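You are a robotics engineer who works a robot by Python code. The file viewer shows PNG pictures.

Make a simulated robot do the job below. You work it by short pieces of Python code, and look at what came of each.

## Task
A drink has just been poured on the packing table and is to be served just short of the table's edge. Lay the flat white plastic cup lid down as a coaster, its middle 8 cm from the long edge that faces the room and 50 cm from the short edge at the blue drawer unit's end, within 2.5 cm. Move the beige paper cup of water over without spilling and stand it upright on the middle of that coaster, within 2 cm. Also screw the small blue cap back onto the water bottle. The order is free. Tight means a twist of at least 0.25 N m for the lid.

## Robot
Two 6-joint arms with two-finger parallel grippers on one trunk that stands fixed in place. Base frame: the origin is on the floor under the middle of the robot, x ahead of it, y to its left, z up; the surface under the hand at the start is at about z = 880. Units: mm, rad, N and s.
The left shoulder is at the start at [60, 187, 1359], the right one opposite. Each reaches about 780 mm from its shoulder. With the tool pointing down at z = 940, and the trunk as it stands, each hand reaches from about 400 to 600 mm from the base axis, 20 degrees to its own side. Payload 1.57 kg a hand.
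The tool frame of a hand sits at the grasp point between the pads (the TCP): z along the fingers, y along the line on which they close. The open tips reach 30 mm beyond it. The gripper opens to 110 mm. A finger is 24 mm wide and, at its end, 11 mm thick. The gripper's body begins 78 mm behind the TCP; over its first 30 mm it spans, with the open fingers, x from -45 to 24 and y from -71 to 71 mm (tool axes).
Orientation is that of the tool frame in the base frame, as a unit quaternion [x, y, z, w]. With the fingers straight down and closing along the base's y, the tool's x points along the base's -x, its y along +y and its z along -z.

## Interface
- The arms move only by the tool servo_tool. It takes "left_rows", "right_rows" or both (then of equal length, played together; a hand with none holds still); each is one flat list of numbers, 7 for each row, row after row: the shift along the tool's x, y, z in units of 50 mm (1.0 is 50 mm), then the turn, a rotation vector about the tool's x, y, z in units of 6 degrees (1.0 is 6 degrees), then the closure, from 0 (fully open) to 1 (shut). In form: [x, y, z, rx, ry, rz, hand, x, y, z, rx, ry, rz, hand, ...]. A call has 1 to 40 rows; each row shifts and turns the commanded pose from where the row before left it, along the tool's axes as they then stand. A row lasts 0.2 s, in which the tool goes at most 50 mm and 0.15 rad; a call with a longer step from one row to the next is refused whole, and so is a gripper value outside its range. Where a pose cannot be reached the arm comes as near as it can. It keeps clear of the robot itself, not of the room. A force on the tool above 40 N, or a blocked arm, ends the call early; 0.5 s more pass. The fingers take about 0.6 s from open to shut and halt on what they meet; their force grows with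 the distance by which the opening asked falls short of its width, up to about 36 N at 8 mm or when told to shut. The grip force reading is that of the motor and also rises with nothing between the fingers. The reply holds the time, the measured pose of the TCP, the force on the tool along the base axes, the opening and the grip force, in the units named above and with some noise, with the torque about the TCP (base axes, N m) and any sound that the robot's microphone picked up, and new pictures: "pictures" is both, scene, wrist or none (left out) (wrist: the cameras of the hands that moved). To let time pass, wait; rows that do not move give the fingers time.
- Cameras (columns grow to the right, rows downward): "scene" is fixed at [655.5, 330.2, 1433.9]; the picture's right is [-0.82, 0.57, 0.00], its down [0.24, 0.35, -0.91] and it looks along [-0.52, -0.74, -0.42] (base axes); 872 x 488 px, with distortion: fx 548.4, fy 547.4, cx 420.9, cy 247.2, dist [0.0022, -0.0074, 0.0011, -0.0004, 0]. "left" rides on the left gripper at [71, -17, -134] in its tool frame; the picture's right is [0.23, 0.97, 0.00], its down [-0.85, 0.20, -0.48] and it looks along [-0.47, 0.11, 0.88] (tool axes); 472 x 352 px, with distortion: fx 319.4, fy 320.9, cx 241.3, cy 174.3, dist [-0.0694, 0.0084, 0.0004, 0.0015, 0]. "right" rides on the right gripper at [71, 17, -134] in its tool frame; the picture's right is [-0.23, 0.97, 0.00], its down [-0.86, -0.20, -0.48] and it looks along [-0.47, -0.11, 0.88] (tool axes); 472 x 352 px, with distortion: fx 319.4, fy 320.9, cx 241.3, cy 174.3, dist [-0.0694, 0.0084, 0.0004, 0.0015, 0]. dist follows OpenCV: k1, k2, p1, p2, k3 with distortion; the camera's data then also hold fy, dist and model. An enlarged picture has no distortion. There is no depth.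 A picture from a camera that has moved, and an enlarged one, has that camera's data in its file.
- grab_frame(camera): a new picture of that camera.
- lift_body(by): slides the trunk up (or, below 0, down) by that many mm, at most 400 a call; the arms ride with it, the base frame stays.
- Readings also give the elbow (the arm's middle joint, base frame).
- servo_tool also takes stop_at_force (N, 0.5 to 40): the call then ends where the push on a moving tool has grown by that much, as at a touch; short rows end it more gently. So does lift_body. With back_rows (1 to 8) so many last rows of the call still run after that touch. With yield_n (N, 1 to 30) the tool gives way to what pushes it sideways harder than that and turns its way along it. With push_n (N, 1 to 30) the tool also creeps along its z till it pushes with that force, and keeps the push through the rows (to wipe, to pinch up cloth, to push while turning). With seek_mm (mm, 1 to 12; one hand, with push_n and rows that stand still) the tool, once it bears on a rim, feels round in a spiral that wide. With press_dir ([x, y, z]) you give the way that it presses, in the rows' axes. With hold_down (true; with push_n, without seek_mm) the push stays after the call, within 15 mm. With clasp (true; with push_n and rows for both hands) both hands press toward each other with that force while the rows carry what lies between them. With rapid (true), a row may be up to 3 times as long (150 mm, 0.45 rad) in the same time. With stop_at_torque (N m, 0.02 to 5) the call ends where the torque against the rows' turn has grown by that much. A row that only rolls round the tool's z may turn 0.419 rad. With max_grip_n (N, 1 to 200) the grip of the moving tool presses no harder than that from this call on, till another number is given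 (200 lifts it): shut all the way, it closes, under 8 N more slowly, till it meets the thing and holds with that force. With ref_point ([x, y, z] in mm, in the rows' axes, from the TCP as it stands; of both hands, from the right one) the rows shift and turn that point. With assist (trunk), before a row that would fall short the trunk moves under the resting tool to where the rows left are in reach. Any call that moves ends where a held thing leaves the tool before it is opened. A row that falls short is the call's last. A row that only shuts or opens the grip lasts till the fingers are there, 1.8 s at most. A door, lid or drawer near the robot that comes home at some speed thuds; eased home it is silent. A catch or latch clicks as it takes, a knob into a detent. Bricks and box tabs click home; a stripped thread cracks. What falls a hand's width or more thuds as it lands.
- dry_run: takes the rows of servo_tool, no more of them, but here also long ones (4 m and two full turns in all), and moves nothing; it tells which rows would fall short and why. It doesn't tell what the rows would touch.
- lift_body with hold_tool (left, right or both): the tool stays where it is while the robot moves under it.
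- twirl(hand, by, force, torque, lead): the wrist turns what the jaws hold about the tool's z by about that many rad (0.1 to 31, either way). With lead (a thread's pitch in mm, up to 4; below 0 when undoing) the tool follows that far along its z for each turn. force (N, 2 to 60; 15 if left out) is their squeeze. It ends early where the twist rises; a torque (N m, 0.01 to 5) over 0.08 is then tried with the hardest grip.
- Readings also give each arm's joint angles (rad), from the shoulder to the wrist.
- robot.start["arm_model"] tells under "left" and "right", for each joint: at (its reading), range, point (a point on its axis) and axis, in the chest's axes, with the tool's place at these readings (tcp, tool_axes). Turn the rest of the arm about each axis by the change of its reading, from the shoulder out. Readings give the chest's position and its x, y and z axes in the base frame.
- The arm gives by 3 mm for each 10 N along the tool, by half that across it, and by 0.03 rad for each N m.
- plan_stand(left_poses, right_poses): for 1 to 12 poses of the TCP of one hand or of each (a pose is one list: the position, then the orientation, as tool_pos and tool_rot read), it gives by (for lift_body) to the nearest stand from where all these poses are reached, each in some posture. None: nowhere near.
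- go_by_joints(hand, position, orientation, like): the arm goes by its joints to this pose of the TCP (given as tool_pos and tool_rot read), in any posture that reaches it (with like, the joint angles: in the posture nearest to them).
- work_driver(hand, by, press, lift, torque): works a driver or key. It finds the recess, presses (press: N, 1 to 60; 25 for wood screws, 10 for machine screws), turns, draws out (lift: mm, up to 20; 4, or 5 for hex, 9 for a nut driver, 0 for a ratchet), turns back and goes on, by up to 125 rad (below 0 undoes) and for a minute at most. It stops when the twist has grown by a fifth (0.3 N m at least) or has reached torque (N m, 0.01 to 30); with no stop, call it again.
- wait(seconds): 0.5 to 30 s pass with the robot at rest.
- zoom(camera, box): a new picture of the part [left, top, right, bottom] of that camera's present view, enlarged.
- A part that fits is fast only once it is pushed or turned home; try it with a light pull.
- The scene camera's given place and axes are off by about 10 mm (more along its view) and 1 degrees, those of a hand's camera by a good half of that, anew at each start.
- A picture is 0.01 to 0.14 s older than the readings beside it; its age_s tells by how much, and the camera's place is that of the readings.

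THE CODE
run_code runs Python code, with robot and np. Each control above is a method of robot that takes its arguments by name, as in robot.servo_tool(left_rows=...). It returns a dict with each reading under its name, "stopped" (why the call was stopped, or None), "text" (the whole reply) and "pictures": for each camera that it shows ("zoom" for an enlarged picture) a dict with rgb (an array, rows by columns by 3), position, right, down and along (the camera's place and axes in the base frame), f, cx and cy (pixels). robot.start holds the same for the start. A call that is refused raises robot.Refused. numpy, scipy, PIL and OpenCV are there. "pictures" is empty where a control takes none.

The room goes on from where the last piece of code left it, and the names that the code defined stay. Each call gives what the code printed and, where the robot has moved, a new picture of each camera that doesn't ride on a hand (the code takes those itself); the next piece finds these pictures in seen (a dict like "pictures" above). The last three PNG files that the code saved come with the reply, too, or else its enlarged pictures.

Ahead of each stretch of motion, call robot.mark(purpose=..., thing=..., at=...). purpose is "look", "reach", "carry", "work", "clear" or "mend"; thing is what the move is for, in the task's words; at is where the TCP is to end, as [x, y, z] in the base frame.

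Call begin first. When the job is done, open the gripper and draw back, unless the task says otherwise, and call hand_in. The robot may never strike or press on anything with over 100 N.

Request:
begin()

```text
The code runs in /workdir/runs/start0.
t: 0.0
left_tool_pos: [343.8, -27.9, 1331.6]
left_tool_rot: [0.0, 1.0, -0.001, -0.001]
left_contact_force: [-0.4, -0.4, -0.3]
left_ft_torque: [-0.03, 0.02, 0.01]
left_finger_gap: 109.9
left_grip_force: 0.1
left_joint angles: [-0.648, 0.258, 0.0, 1.642, 0.002, 1.239, 0.648]
left_elbow: [144.4, 124.6, 1627.2]
right_tool_pos: [274.2, -366.7, 1323.8]
right_tool_rot: [0.0, 1.0, 0.001, 0.0]
right_contact_force: [0.3, -1.0, -0.4]
right_ft_torque: [-0.02, 0.01, -0.02]
right_finger_gap: 109.7
right_grip_force: 0.0
right_joint angles: [0.698, 0.01, 0.0, 2.0, 0.0, 1.131, -0.698]
right_elbow: [85.4, -214.7, 1645.3]
trunk travel left (down, up): [-887.0, 103.0]
chest position: [0.6, -1.4, 1358.7]
chest axes: [[1.0, 0.0, -0.0004], [0.0, 1.0, 0.001], [0.0004, -0.001, 1.0]]
at 0 s; pictures: scene
```

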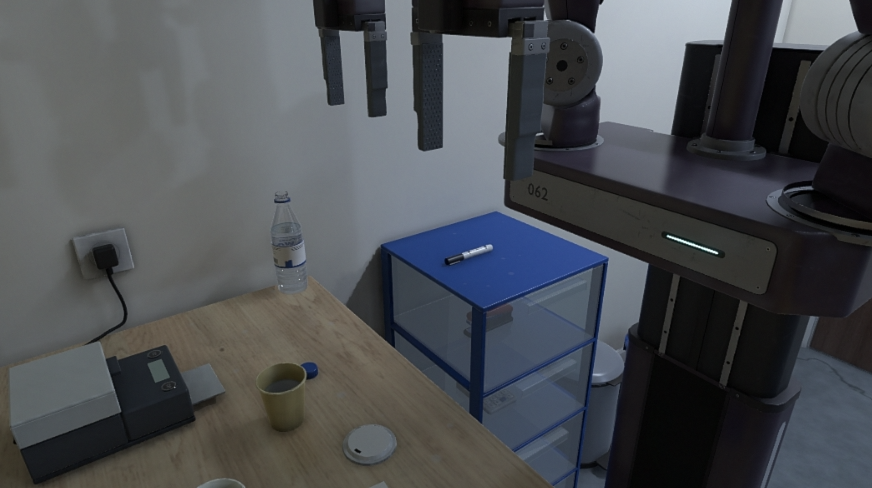

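```python
import numpy as np, cv2, json
from PIL import Image
s=robot.start
for k,v in s.items():
    if k not in('pictures','text'): print(k,v)
for c in ['scene','left','right']:
    r=robot.grab_frame(camera=c)
    p=r['pictures'][c]
    print(c,{k:v for k,v in p.items() if k!='rgb'})
    im=Image.fromarray(p['rgb']); im=im.resize((im.width*2,im.height*2),Image.LANCZOS); im.save(c+'0.png')
    globals()['P_'+c]=p
```

```text
stopped None
t 0.0
left_tool_pos [343.8, -27.9, 1331.6]
left_tool_rot [0.0, 1.0, -0.001, -0.001]
left_contact_force [-0.4, -0.4, -0.3]
left_ft_torque [-0.03, 0.02, 0.01]
left_finger_gap 109.9
left_grip_force 0.1
left_joint angles [-0.648, 0.258, 0.0, 1.642, 0.002, 1.239, 0.648]
left_elbow [144.4, 124.6, 1627.2]
right_tool_pos [274.2, -366.7, 1323.8]
right_tool_rot [0.0, 1.0, 0.001, 0.0]
right_contact_force [0.3, -1.0, -0.4]
right_ft_torque [-0.02, 0.01, -0.02]
right_finger_gap 109.7
right_grip_force 0.0
right_joint angles [0.698, 0.01, 0.0, 2.0, 0.0, 1.131, -0.698]
right_elbow [85.4, -214.7, 1645.3]
trunk travel left (down, up) [-887.0, 103.0]
chest position [0.6, -1.4, 1358.7]
chest axes [[1.0, 0.0, -0.0004], [0.0, 1.0, 0.001], [0.0004, -0.001, 1.0]]
arm_model {'left': {'at': [-0.64769, 0.25901, 0.0, 1.64183, 0.00105, 1.23831, 0.64752], 'range': [[-2.25147, 2.25147], [-0.31416, 2.70526], [0.0, 0.0], [0.03491, 2.56563], [-2.86234, 2.86234], [-0.95993, 2.00713], [-3.00197, 3.00197]], 'point': [[59.5, 188.6, -99.8], [59.4, 188.7, 0.2], [76.9, 175.5, 83.0], [143.4, 125.3, 267.9], [212.7, 72.9, 273.5], [341.7, -24.7, 218.2], [341.8, -25.0, 148.2]], 'axis': [[-0.0004, 0.001, 1.0], [0.6034, 0.7974, -0.0005], [0.0, 0.0, 0.0], [0.6034, 0.7974, -0.0005], [-0.7545, 0.5711, 0.3233], [0.6031, 0.7976, -0.0015], [-0.0017, 0.0032, 1.0]], 'slides': [False, False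, False, False, False, False, False], 'tcp': [342.1, -25.5, -24.8], 'tool_axes': [[-1.0, -0.0002, -0.0017], [-0.0002, 1.0, -0.0032], [0.0017, -0.0032, -1.0]]}, 'right': {'at': [0.69796, 0.00995, 0.0, 2.00102, -0.00017, 1.13062, -0.69796], 'range': [[-2.25147, 2.25147], [-0.31416, 2.70526], [0.0, 0.0], [0.03491, 2.56563], [-2.86234, 2.86234], [-0.95993, 2.00713], [-3.00197, 3.00197]], 'point': [[59.5, -186.2, -99.5], [59.4, -186.1, 0.5], [60.1, -186.5, 86.2], [87.1, -209.1, 285.9], [153.7, -265.0, 281.9], [272.2, -364.4, 209.3], [272.2, -364.5, 139.3]], 'axis': [[0.0004, -0.001, -1.0], [0.6426, 0.7662, -0.0005], [0.0, 0.0, 0.0], [0.6426, 0.7662, -0.0005], [0.6933, -0.5818, -0.4252], [0.6426, 0.7662, -0.0006], [0.0004, -0.001, -1.0]], 'slides': [False, False, False, False, False, False, False], 'tcp': [272.3, -364.6, -33.7], 'tool_axes': [[-1.0, 0.0, -0.0004], [0.0, 1.0, -0.001], [0.0004, -0.001, -1.0]]}}
scene {'position': array([ 655.5,  330.2, 1433.9]), 'right': array([-0.8199,  0.5725,  0.    ]), 'down': array([ 0.2412,  0.3455, -0.9069]), 'along': array([-0.5191, -0.7436, -0.4214]), 'f': 548.4, 'cx': 420.9, 'cy': 247.2, 'fy': 547.4, 'dist': array([ 0.0022, -0.0074,  0.0011, -0.0004,  0.    ]), 'model': 'radial', 'age_s': 0.019}
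left {'position': array([ 271. ,  -44.4, 1467.4]), 'right': array([-2.273e-01,  9.738e-01,  9.000e-04]), 'down': array([0.8544, 0.199 , 0.4802]), 'along': array([ 0.4674,  0.1099, -0.8772]), 'f': 319.4, 'cx': 241.3, 'cy': 174.3, 'fy': 320.9, 'dist': array([-0.0694,  0.0084,  0.0004,  0.0015,  0.    ]), 'model': 'radial', 'age_s': 0.041}
right {'position': array([ 202.8, -349.9, 1457.9]), 'right': array([ 2.280e-01,  9.736e-01, -6.000e-04]), 'down': array([ 0.8549, -0.1999,  0.4785]), 'along': array([ 0.4659, -0.1096, -0.878 ]), 'f': 319.4, 'cx': 241.3, 'cy': 174.3, 'fy': 320.9, 'dist': array([-0.0694,  0.0084,  0.0004,  0.0015,  0.    ]), 'model': 'radial', 'age_s': 0.044}
at 0 s; pictures: scene0.png, left0.png, right0.png
```

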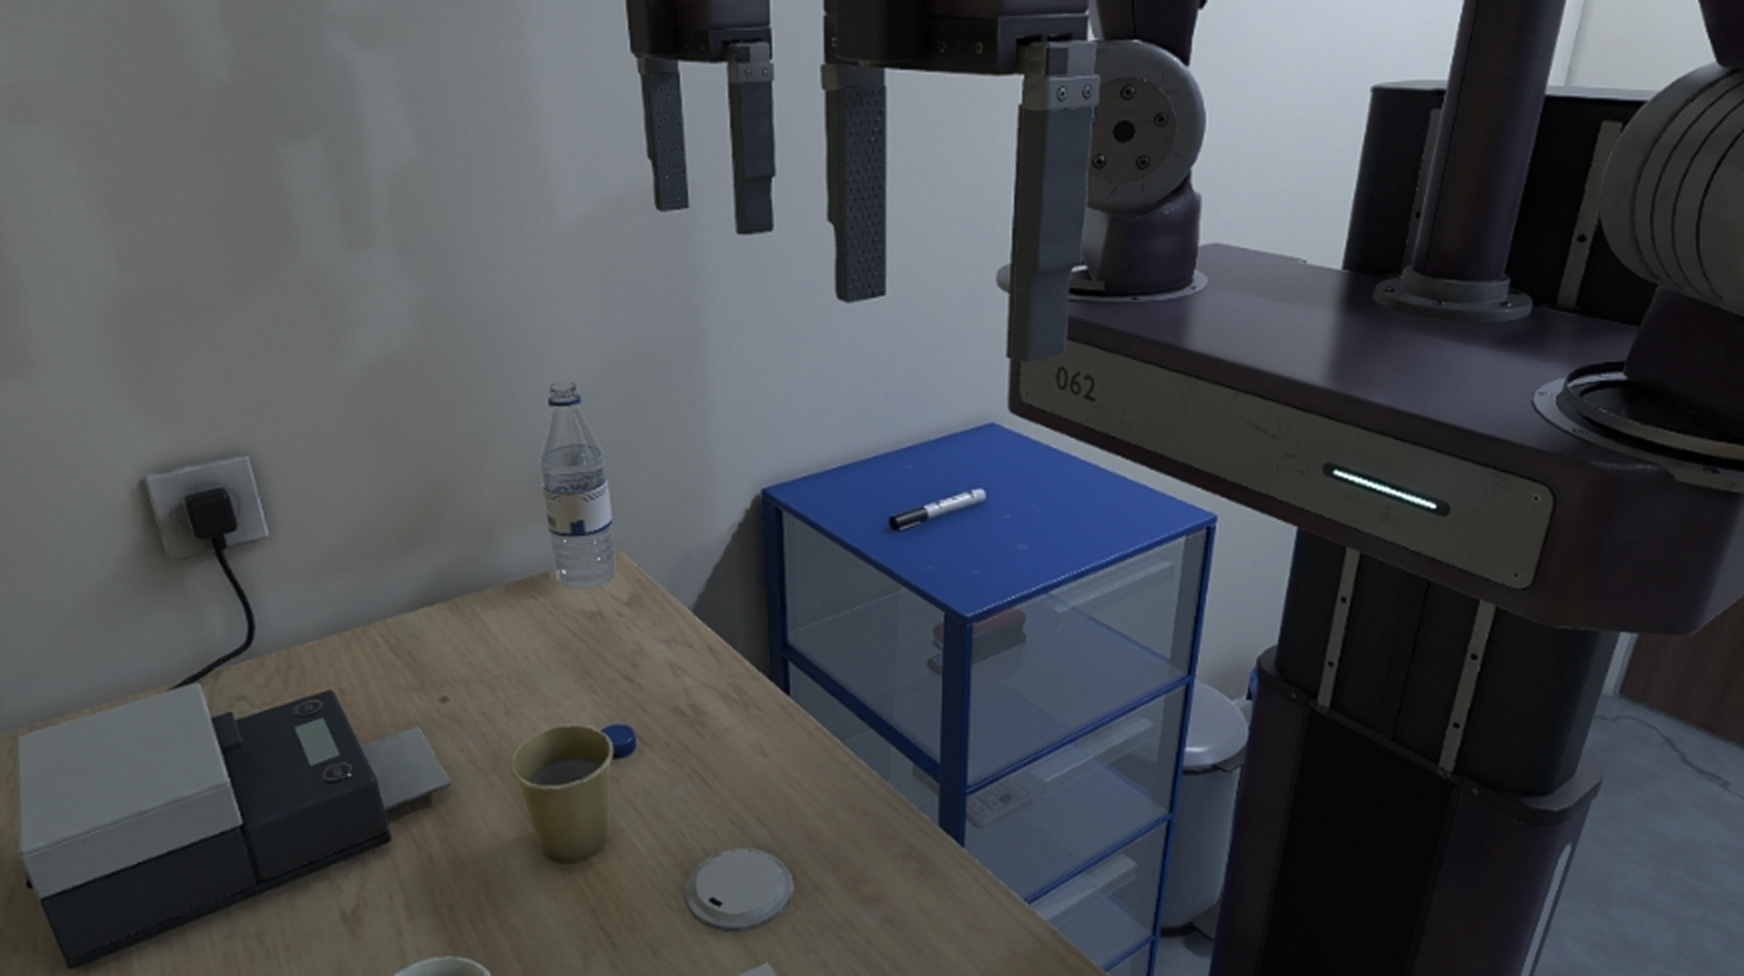

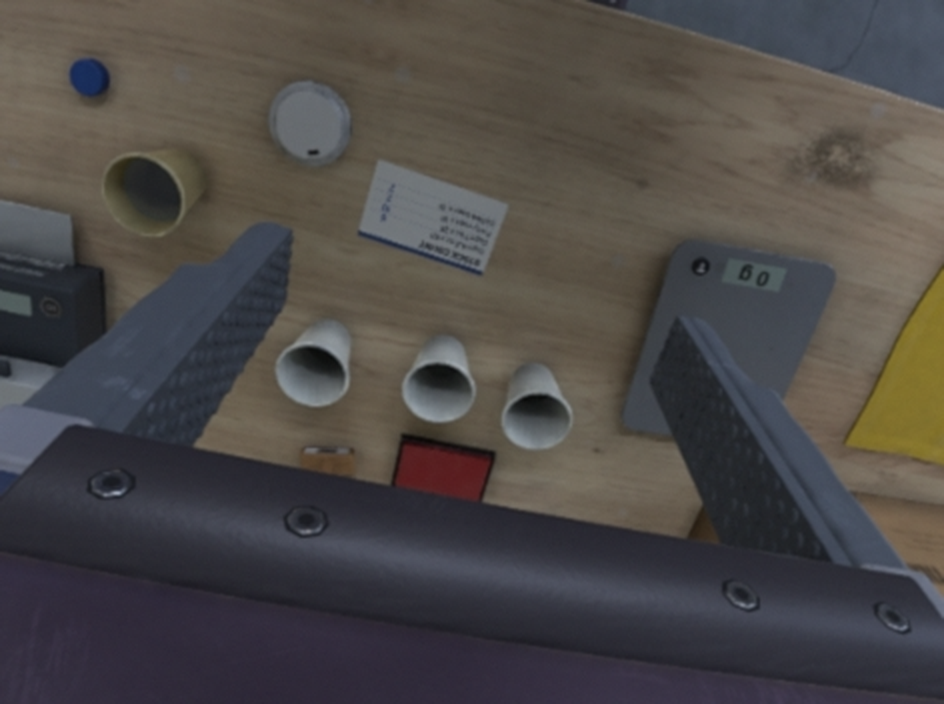

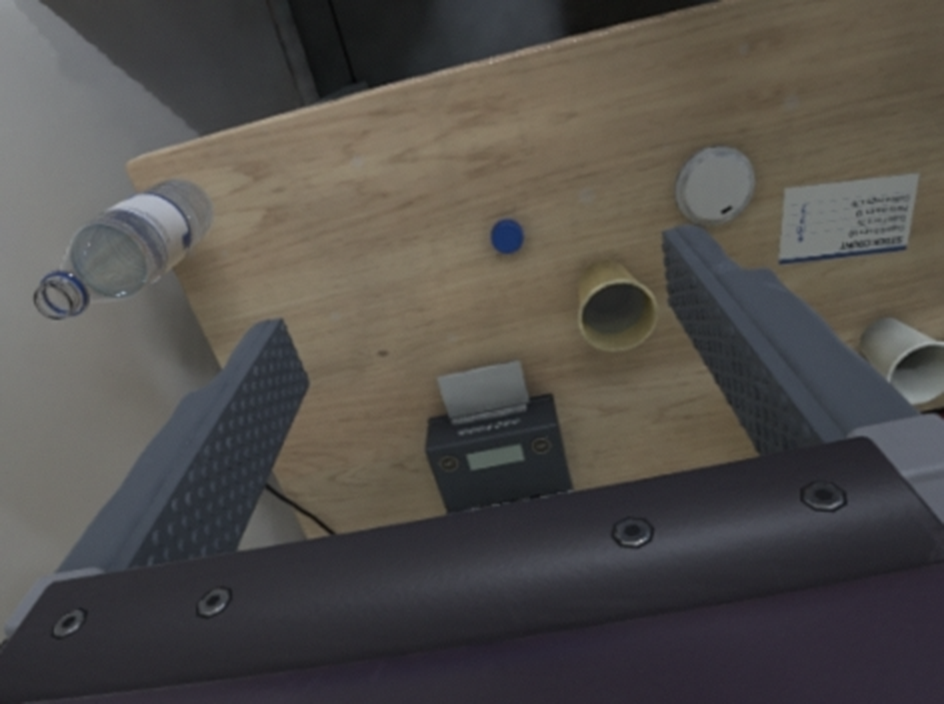

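```python
from scipy.spatial.transform import Rotation as Rot
def ray(p,u,v):
    K=np.array([[p['f'],0,p['cx']],[0,p.get('fy',p['f']),p['cy']],[0,0,1.]])
    d=p.get('dist',None)
    if d is None: d=np.zeros(5)
    x,y=cv2.undistortPoints(np.array([[[u,v]]],float),K,np.array(d,float))[0,0]
    r=np.array(p['along'])+x*np.array(p['right'])+y*np.array(p['down'])
    return np.array(p['position'],float), r/np.linalg.norm(r)
def onz(p,u,v,z):
    o,r=ray(p,u,v); return o+r*(z-o[2])/r[2]
def proj(p,X):
    X=np.atleast_2d(np.array(X,float))-np.array(p['position'])
    c=np.stack([X@np.array(p['right']),X@np.array(p['down']),X@np.array(p['along'])],1)
    K=np.array([[p['f'],0,p['cx']],[0,p.get('fy',p['f']),p['cy']],[0,0,1.]])
    d=p.get('dist',None)
    if d is None: d=np.zeros(5)
    return cv2.projectPoints(c,np.zeros(3),np.zeros(3),K,np.array(d,float))[0][:,0]
def tri(obs):
    A=np.zeros((3,3));b=np.zeros(3);rs=[]
    for p,u,v in obs:
        o,r=ray(p,u,v);M=np.eye(3)-np.outer(r,r);A+=M;b+=M@o;rs.append((M,o))
    X=np.linalg.solve(A,b)
    return X,[float(np.linalg.norm(M@(X-o))) for M,o in rs]
np.set_printoptions(precision=2,suppress=True,linewidth=150)
print('cap',tri([(P_scene,618/2,735/2),(P_left,88/2,77/2),(P_right,507/2,237/2)]))
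print('lidhole',tri([(P_scene,715/2,902/2),(P_left,313/2,152/2),(P_right,726/2,210/2)]))
print('knot',tri([(P_scene,443/2,699/2),(P_right,382/2,353/2)]))
print('corner',tri([(P_scene,622/2,552/2),(P_right,128/2,162/2)]))
print('bottle top',tri([(P_scene,563/2,387/2),(P_right,55/2,299/2)]))
print('cup rim',tri([(P_scene,563/2,757/2),(P_left,144/2,194/2),(P_right,617/2,316/2)]))
print('card corner',tri([(P_scene,769/2,964/2),(P_left,380/2,160/2),(P_right,784/2,188/2)]))
Z={}
def zoom(cam,box,name):
    r=robot.zoom(camera=cam,box=[int(b) for b in box]); p=r['pictures']['zoom']; Z[name]=p
    Image.fromarray(p['rgb']).save(name+'.png'); print(name,p['rgb'].shape,p['f'],p['cx'],p['cy']); return p
zoom('scene',[240,180,350,305],'zb');zoom('scene',[240,345,410,475],'zc');zoom('right',[0,65,125,175],'zrb');
```

```text
cap (array([ 394.79, -369.12,  884.2 ]), [5.669916606421692, 2.7982735564159453, 3.8367255234375834])
lidhole (array([ 416.83, -166.26,  883.84]), [4.776747927090379, 3.8632480405851375, 2.8220052207898734])
knot (array([ 490.32, -524.3 ,  869.71]), [5.701378405507256, 5.701378405507075])
corner (array([ 243.39, -697.86,  864.36]), [6.741043120559212, 6.741043120559203])
bottle top (array([ 298.49, -664.65, 1078.56]), [4.004232936356126, 4.004232936355769])
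cup rim (array([ 466.29, -288.02,  948.16]), [5.198166951228196, 2.5322000325526037, 2.9196889180392813])
card corner (array([ 411.38, -107.85,  876.13]), [5.123468364669192, 5.228079297054711, 3.8797185048682756])
zb (487, 872, 3) 2132.6 925.3 262.1
zc (487, 872, 3) 2054.5 794.7 -366.6
zrb (351, 472, 3) 971.1 786.0 348.6
at 0 s; pictures: zb.png, zc.png, zrb.png
```

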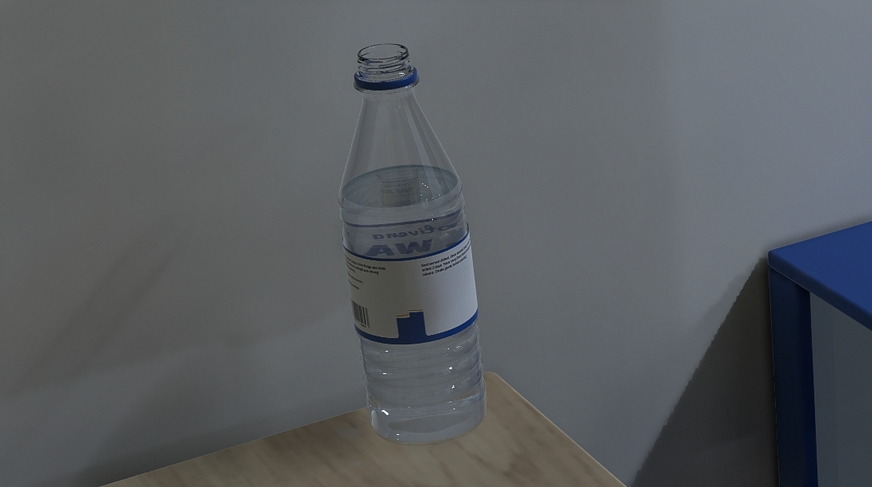

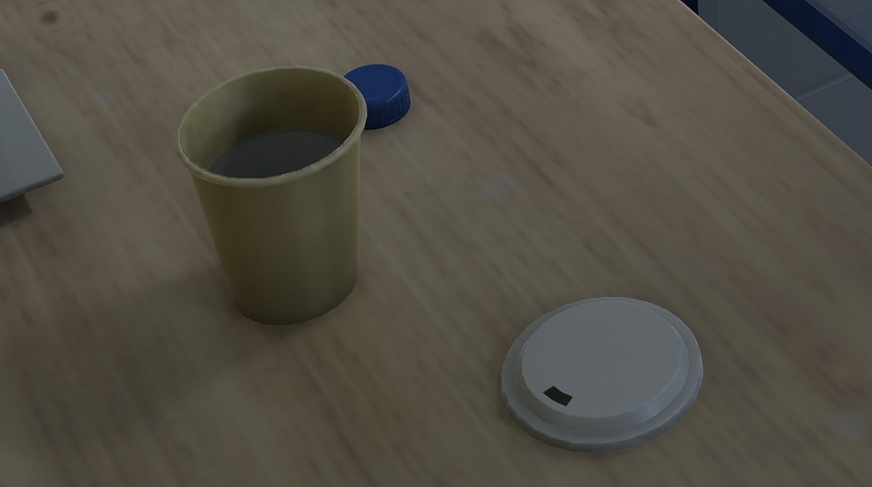

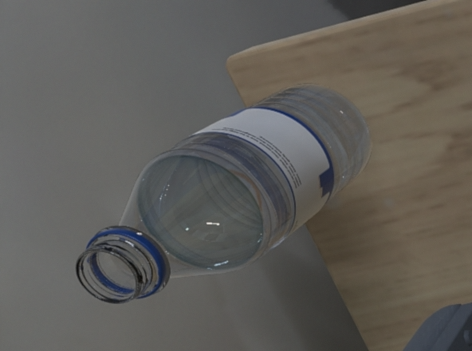

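```python
import time
def mosaic(cam,S=3,region=None):
    # undistorted high-res picture stitched from zooms
    base=robot.grab_frame(camera=cam); b=base['pictures'][cam]
    H,W=b['rgb'].shape[:2]
    f=b['f']*S; pad=20*S if cam!='scene' else 0
    cx=b['cx']*S+pad; cy=b['cy']*S+pad
    Wo,Ho=W*S+2*pad,H*S+2*pad
    acc=np.zeros((Ho,Wo,3),np.float32); wt=np.zeros((Ho,Wo),np.float32)
    w,h=W/S,H/S
    x0,y0,x1,y1=region if region else (0,0,W,H)
    nx=max(1,int(np.ceil((x1-x0-w)/(w*0.85)))+1); ny=max(1,int(np.ceil((y1-y0-h)/(h*0.85)))+1)
    for yy in np.linspace(y0,y1-h,ny):
        for xx in np.linspace(x0,x1-w,nx):
            p=robot.zoom(camera=cam,box=[int(xx),int(yy),int(xx+w),int(yy+h)])['pictures']['zoom']
            k=f/p['f']; ky=f/p.get('fy',p['f'])
            M=np.array([[k,0,cx-k*p['cx']],[0,ky,cy-ky*p['cy']]])
            hh,ww=p['rgb'].shape[:2]
            m=np.outer(np.minimum(np.arange(hh),np.arange(hh)[::-1]),np.minimum(np.arange(ww),np.arange(ww)[::-1])).astype(np.float32)
            mw=cv2.warpAffine(m,M,(Wo,Ho))
            acc+=cv2.warpAffine(p['rgb'].astype(np.float32),M,(Wo,Ho),flags=cv2.INTER_CUBIC,borderMode=cv2.BORDER_REPLICATE)*mw[...,None]; wt+=mw
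    rgb=np.clip(acc/np.maximum(wt,1e-6)[...,None],0,255).astype(np.uint8)
    out=dict(rgb=rgb,position=b['position'],right=b['right'],down=b['down'],along=b['along'],f=f,cx=cx,cy=cy,cam=cam)
    return out
print({k:v for k,v in Z['zrb'].items() if k!='rgb'})
t=time.time()
V={}
V['s0']=mosaic('scene',3); V['l0']=mosaic('left',3); V['r0']=mosaic('right',3)
print(time.time()-t)
def bright(a,g=1.5): return np.clip(a.astype(float)*g,0,255).astype(np.uint8)
for k in V: Image.fromarray(bright(V[k]['rgb'])).save(k+'.png')
```

```text
{'position': array([ 202.8, -349.9, 1457.9]), 'right': array([ 0.23,  0.97, -0.  ]), 'down': array([ 0.85, -0.2 ,  0.48]), 'along': array([ 0.47, -0.11, -0.88]), 'f': 971.1, 'cx': 786.0, 'cy': 348.6, 'age_s': 0.044}
28.704808950424194
at 0 s; pictures: l0.png, r0.png
```

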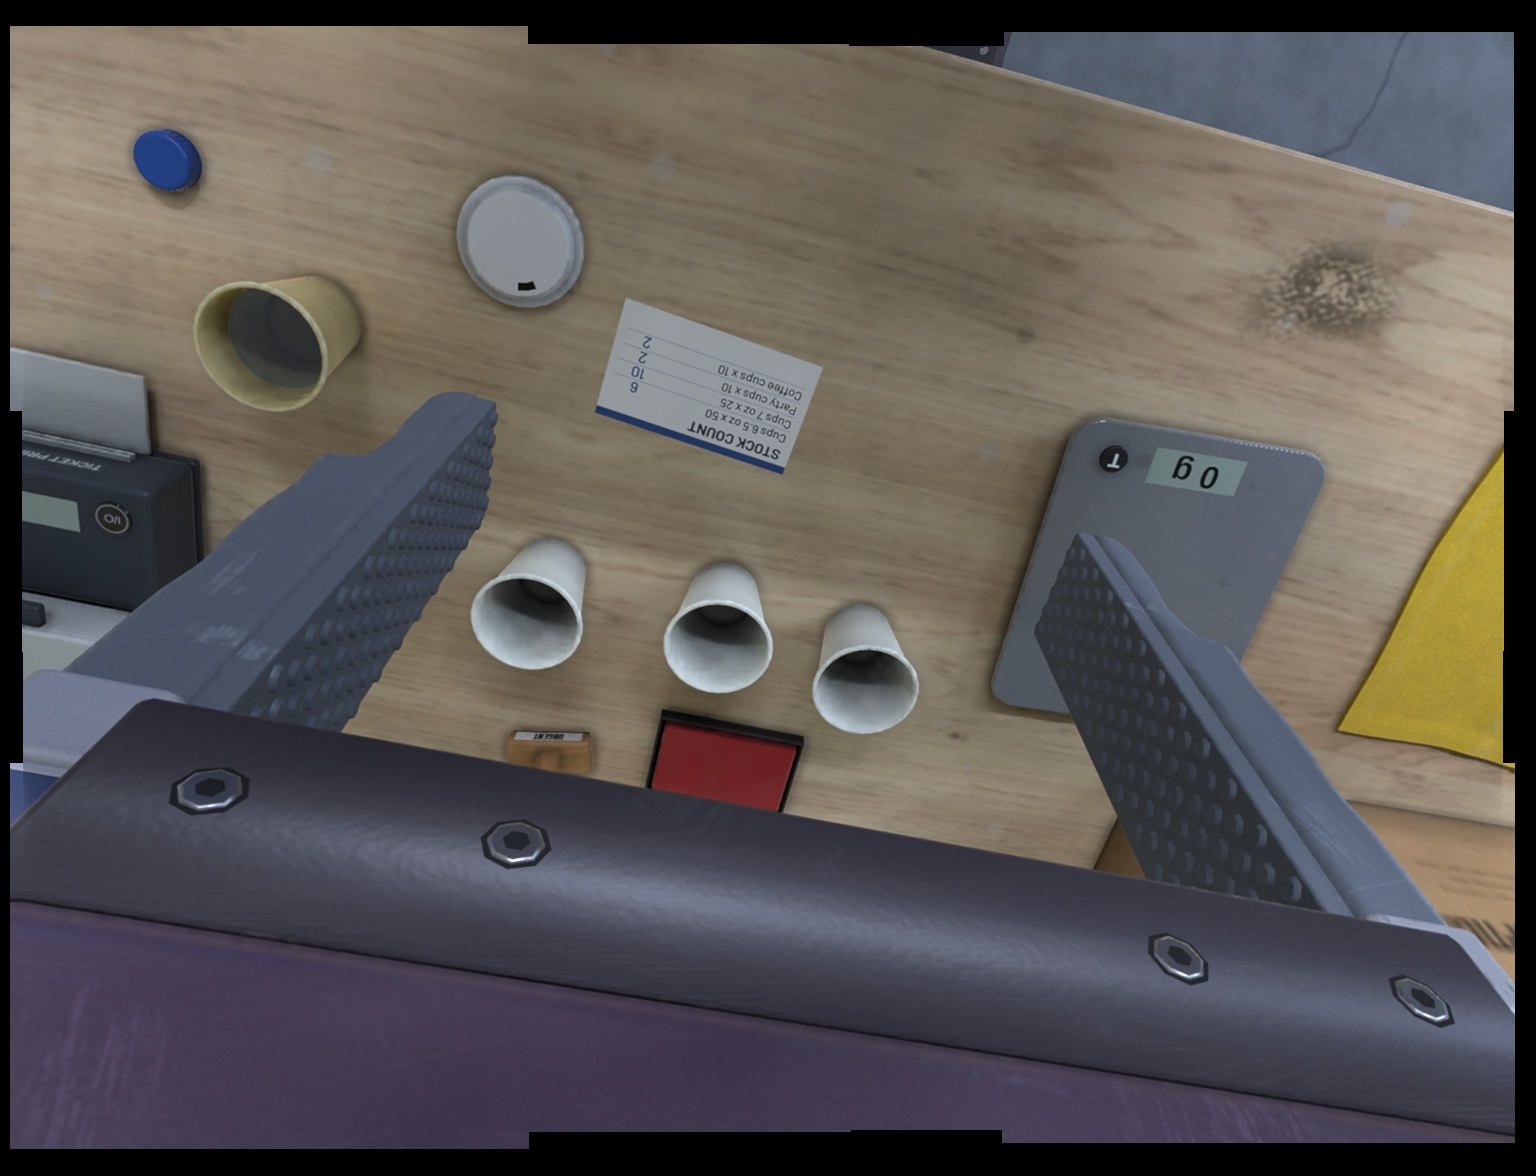

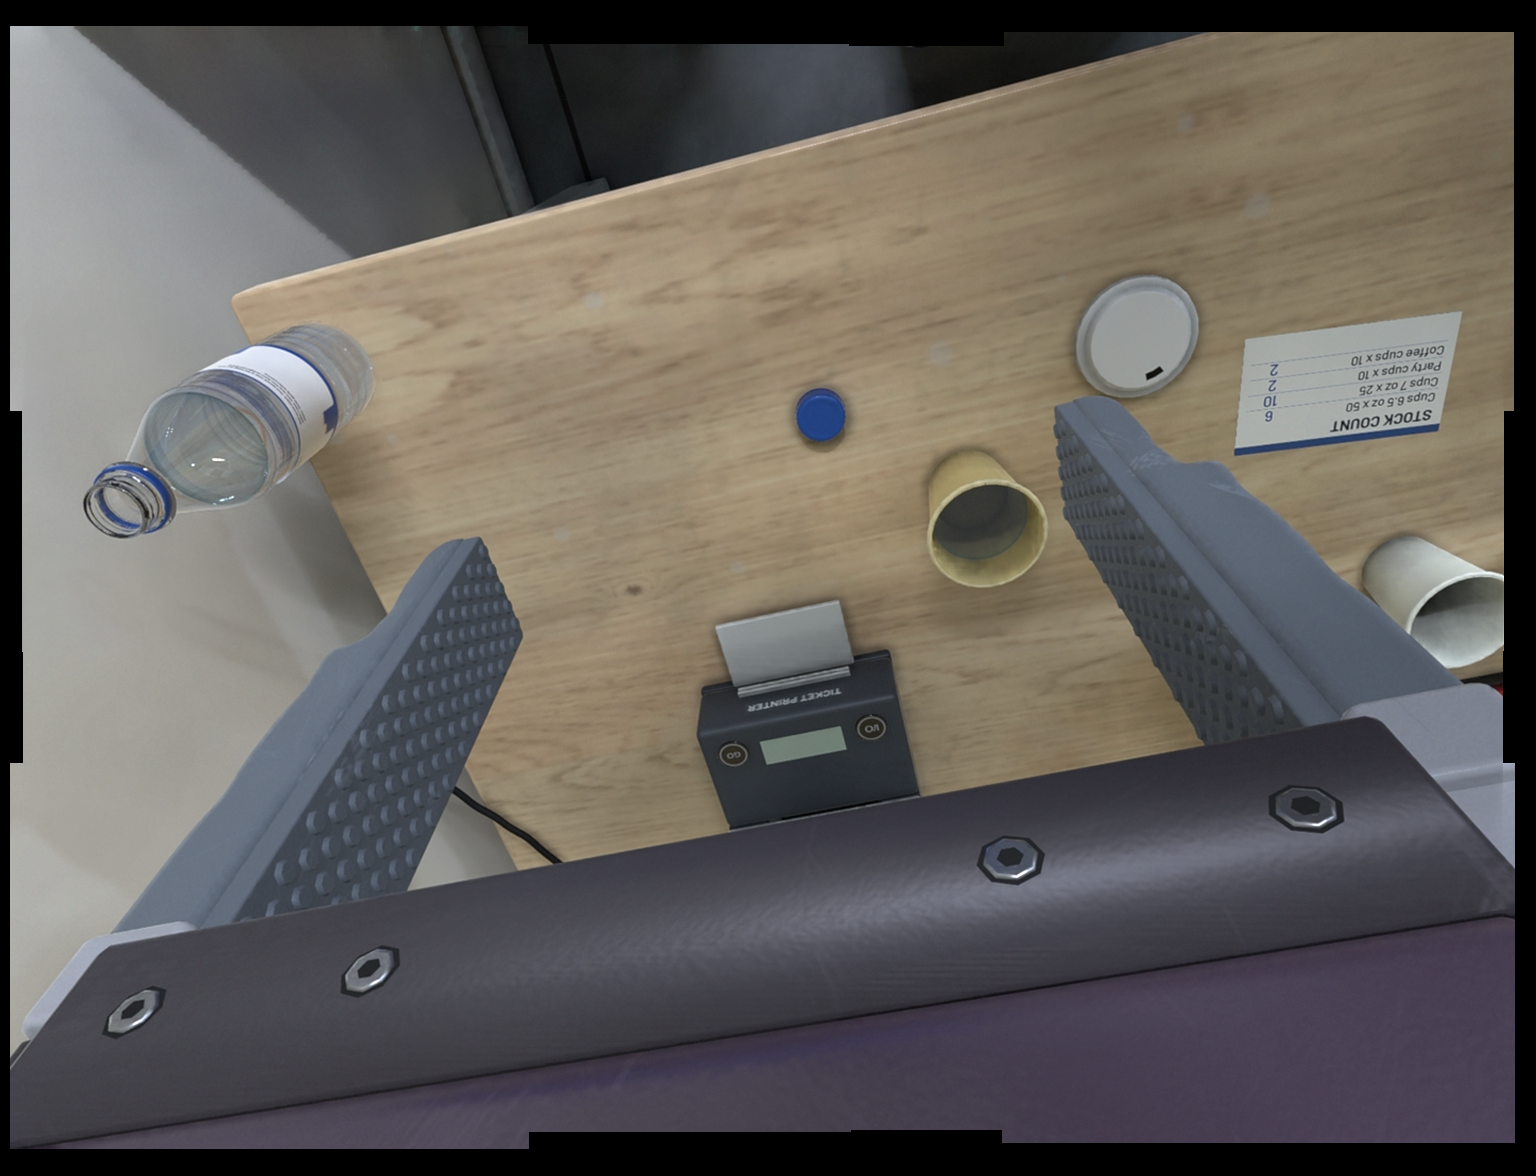

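View /workdir/runs/start0/s0.png

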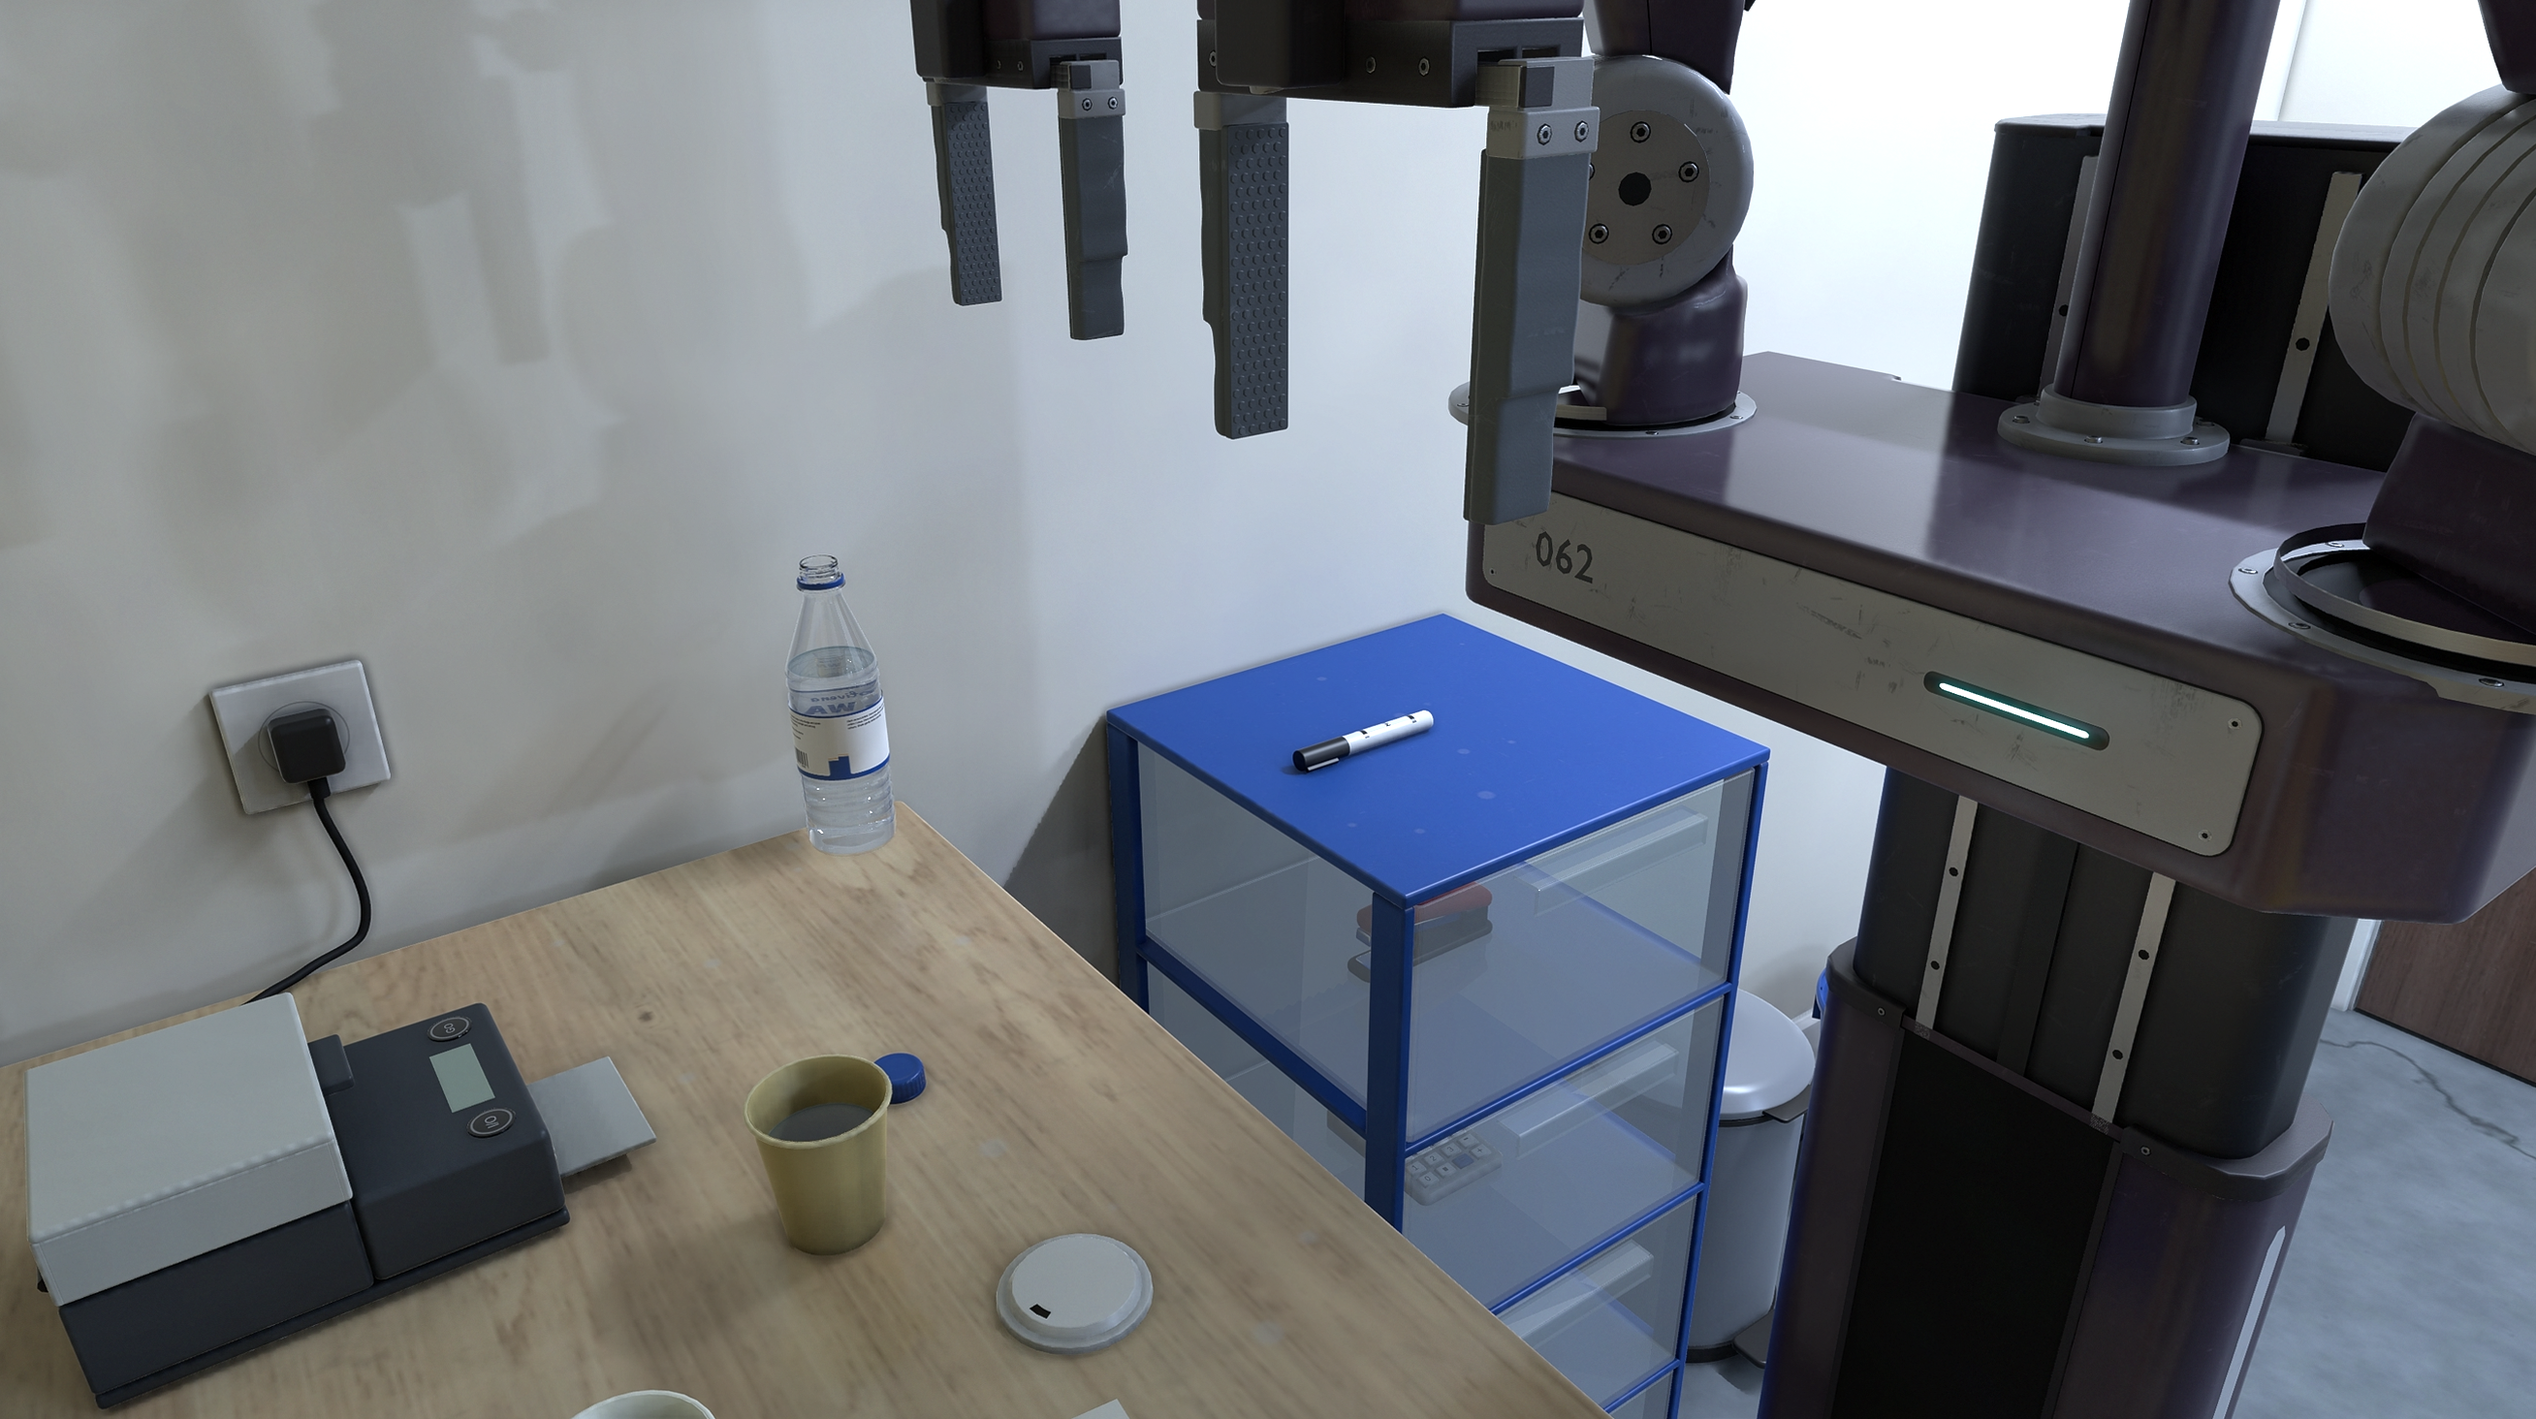

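```python
def ortho(p,z=876,xr=(200,700),yr=(-760,100),res=0.5):
    xs=np.arange(xr[0],xr[1],res); ys=np.arange(yr[0],yr[1],res)
    Y,X=np.meshgrid(ys,xs)
    D=np.stack([X,Y,np.full_like(X,z)],-1)-np.array(p['position'])
    w=D@np.array(p['along']); 
    u=p['f']*(D@np.array(p['right']))/w+p['cx']; v=p['f']*(D@np.array(p['down']))/w+p['cy']
    u[w<=0]=-1e3
    return cv2.remap(p['rgb'],u.astype(np.float32),v.astype(np.float32),cv2.INTER_LINEAR)
O={k:ortho(V[k]) for k in V}
for k in O: Image.fromarray(bright(O[k])).save('o_'+k+'.png')
```

```text
at 0 s; pictures: o_s0.png, o_l0.png, o_r0.png
```

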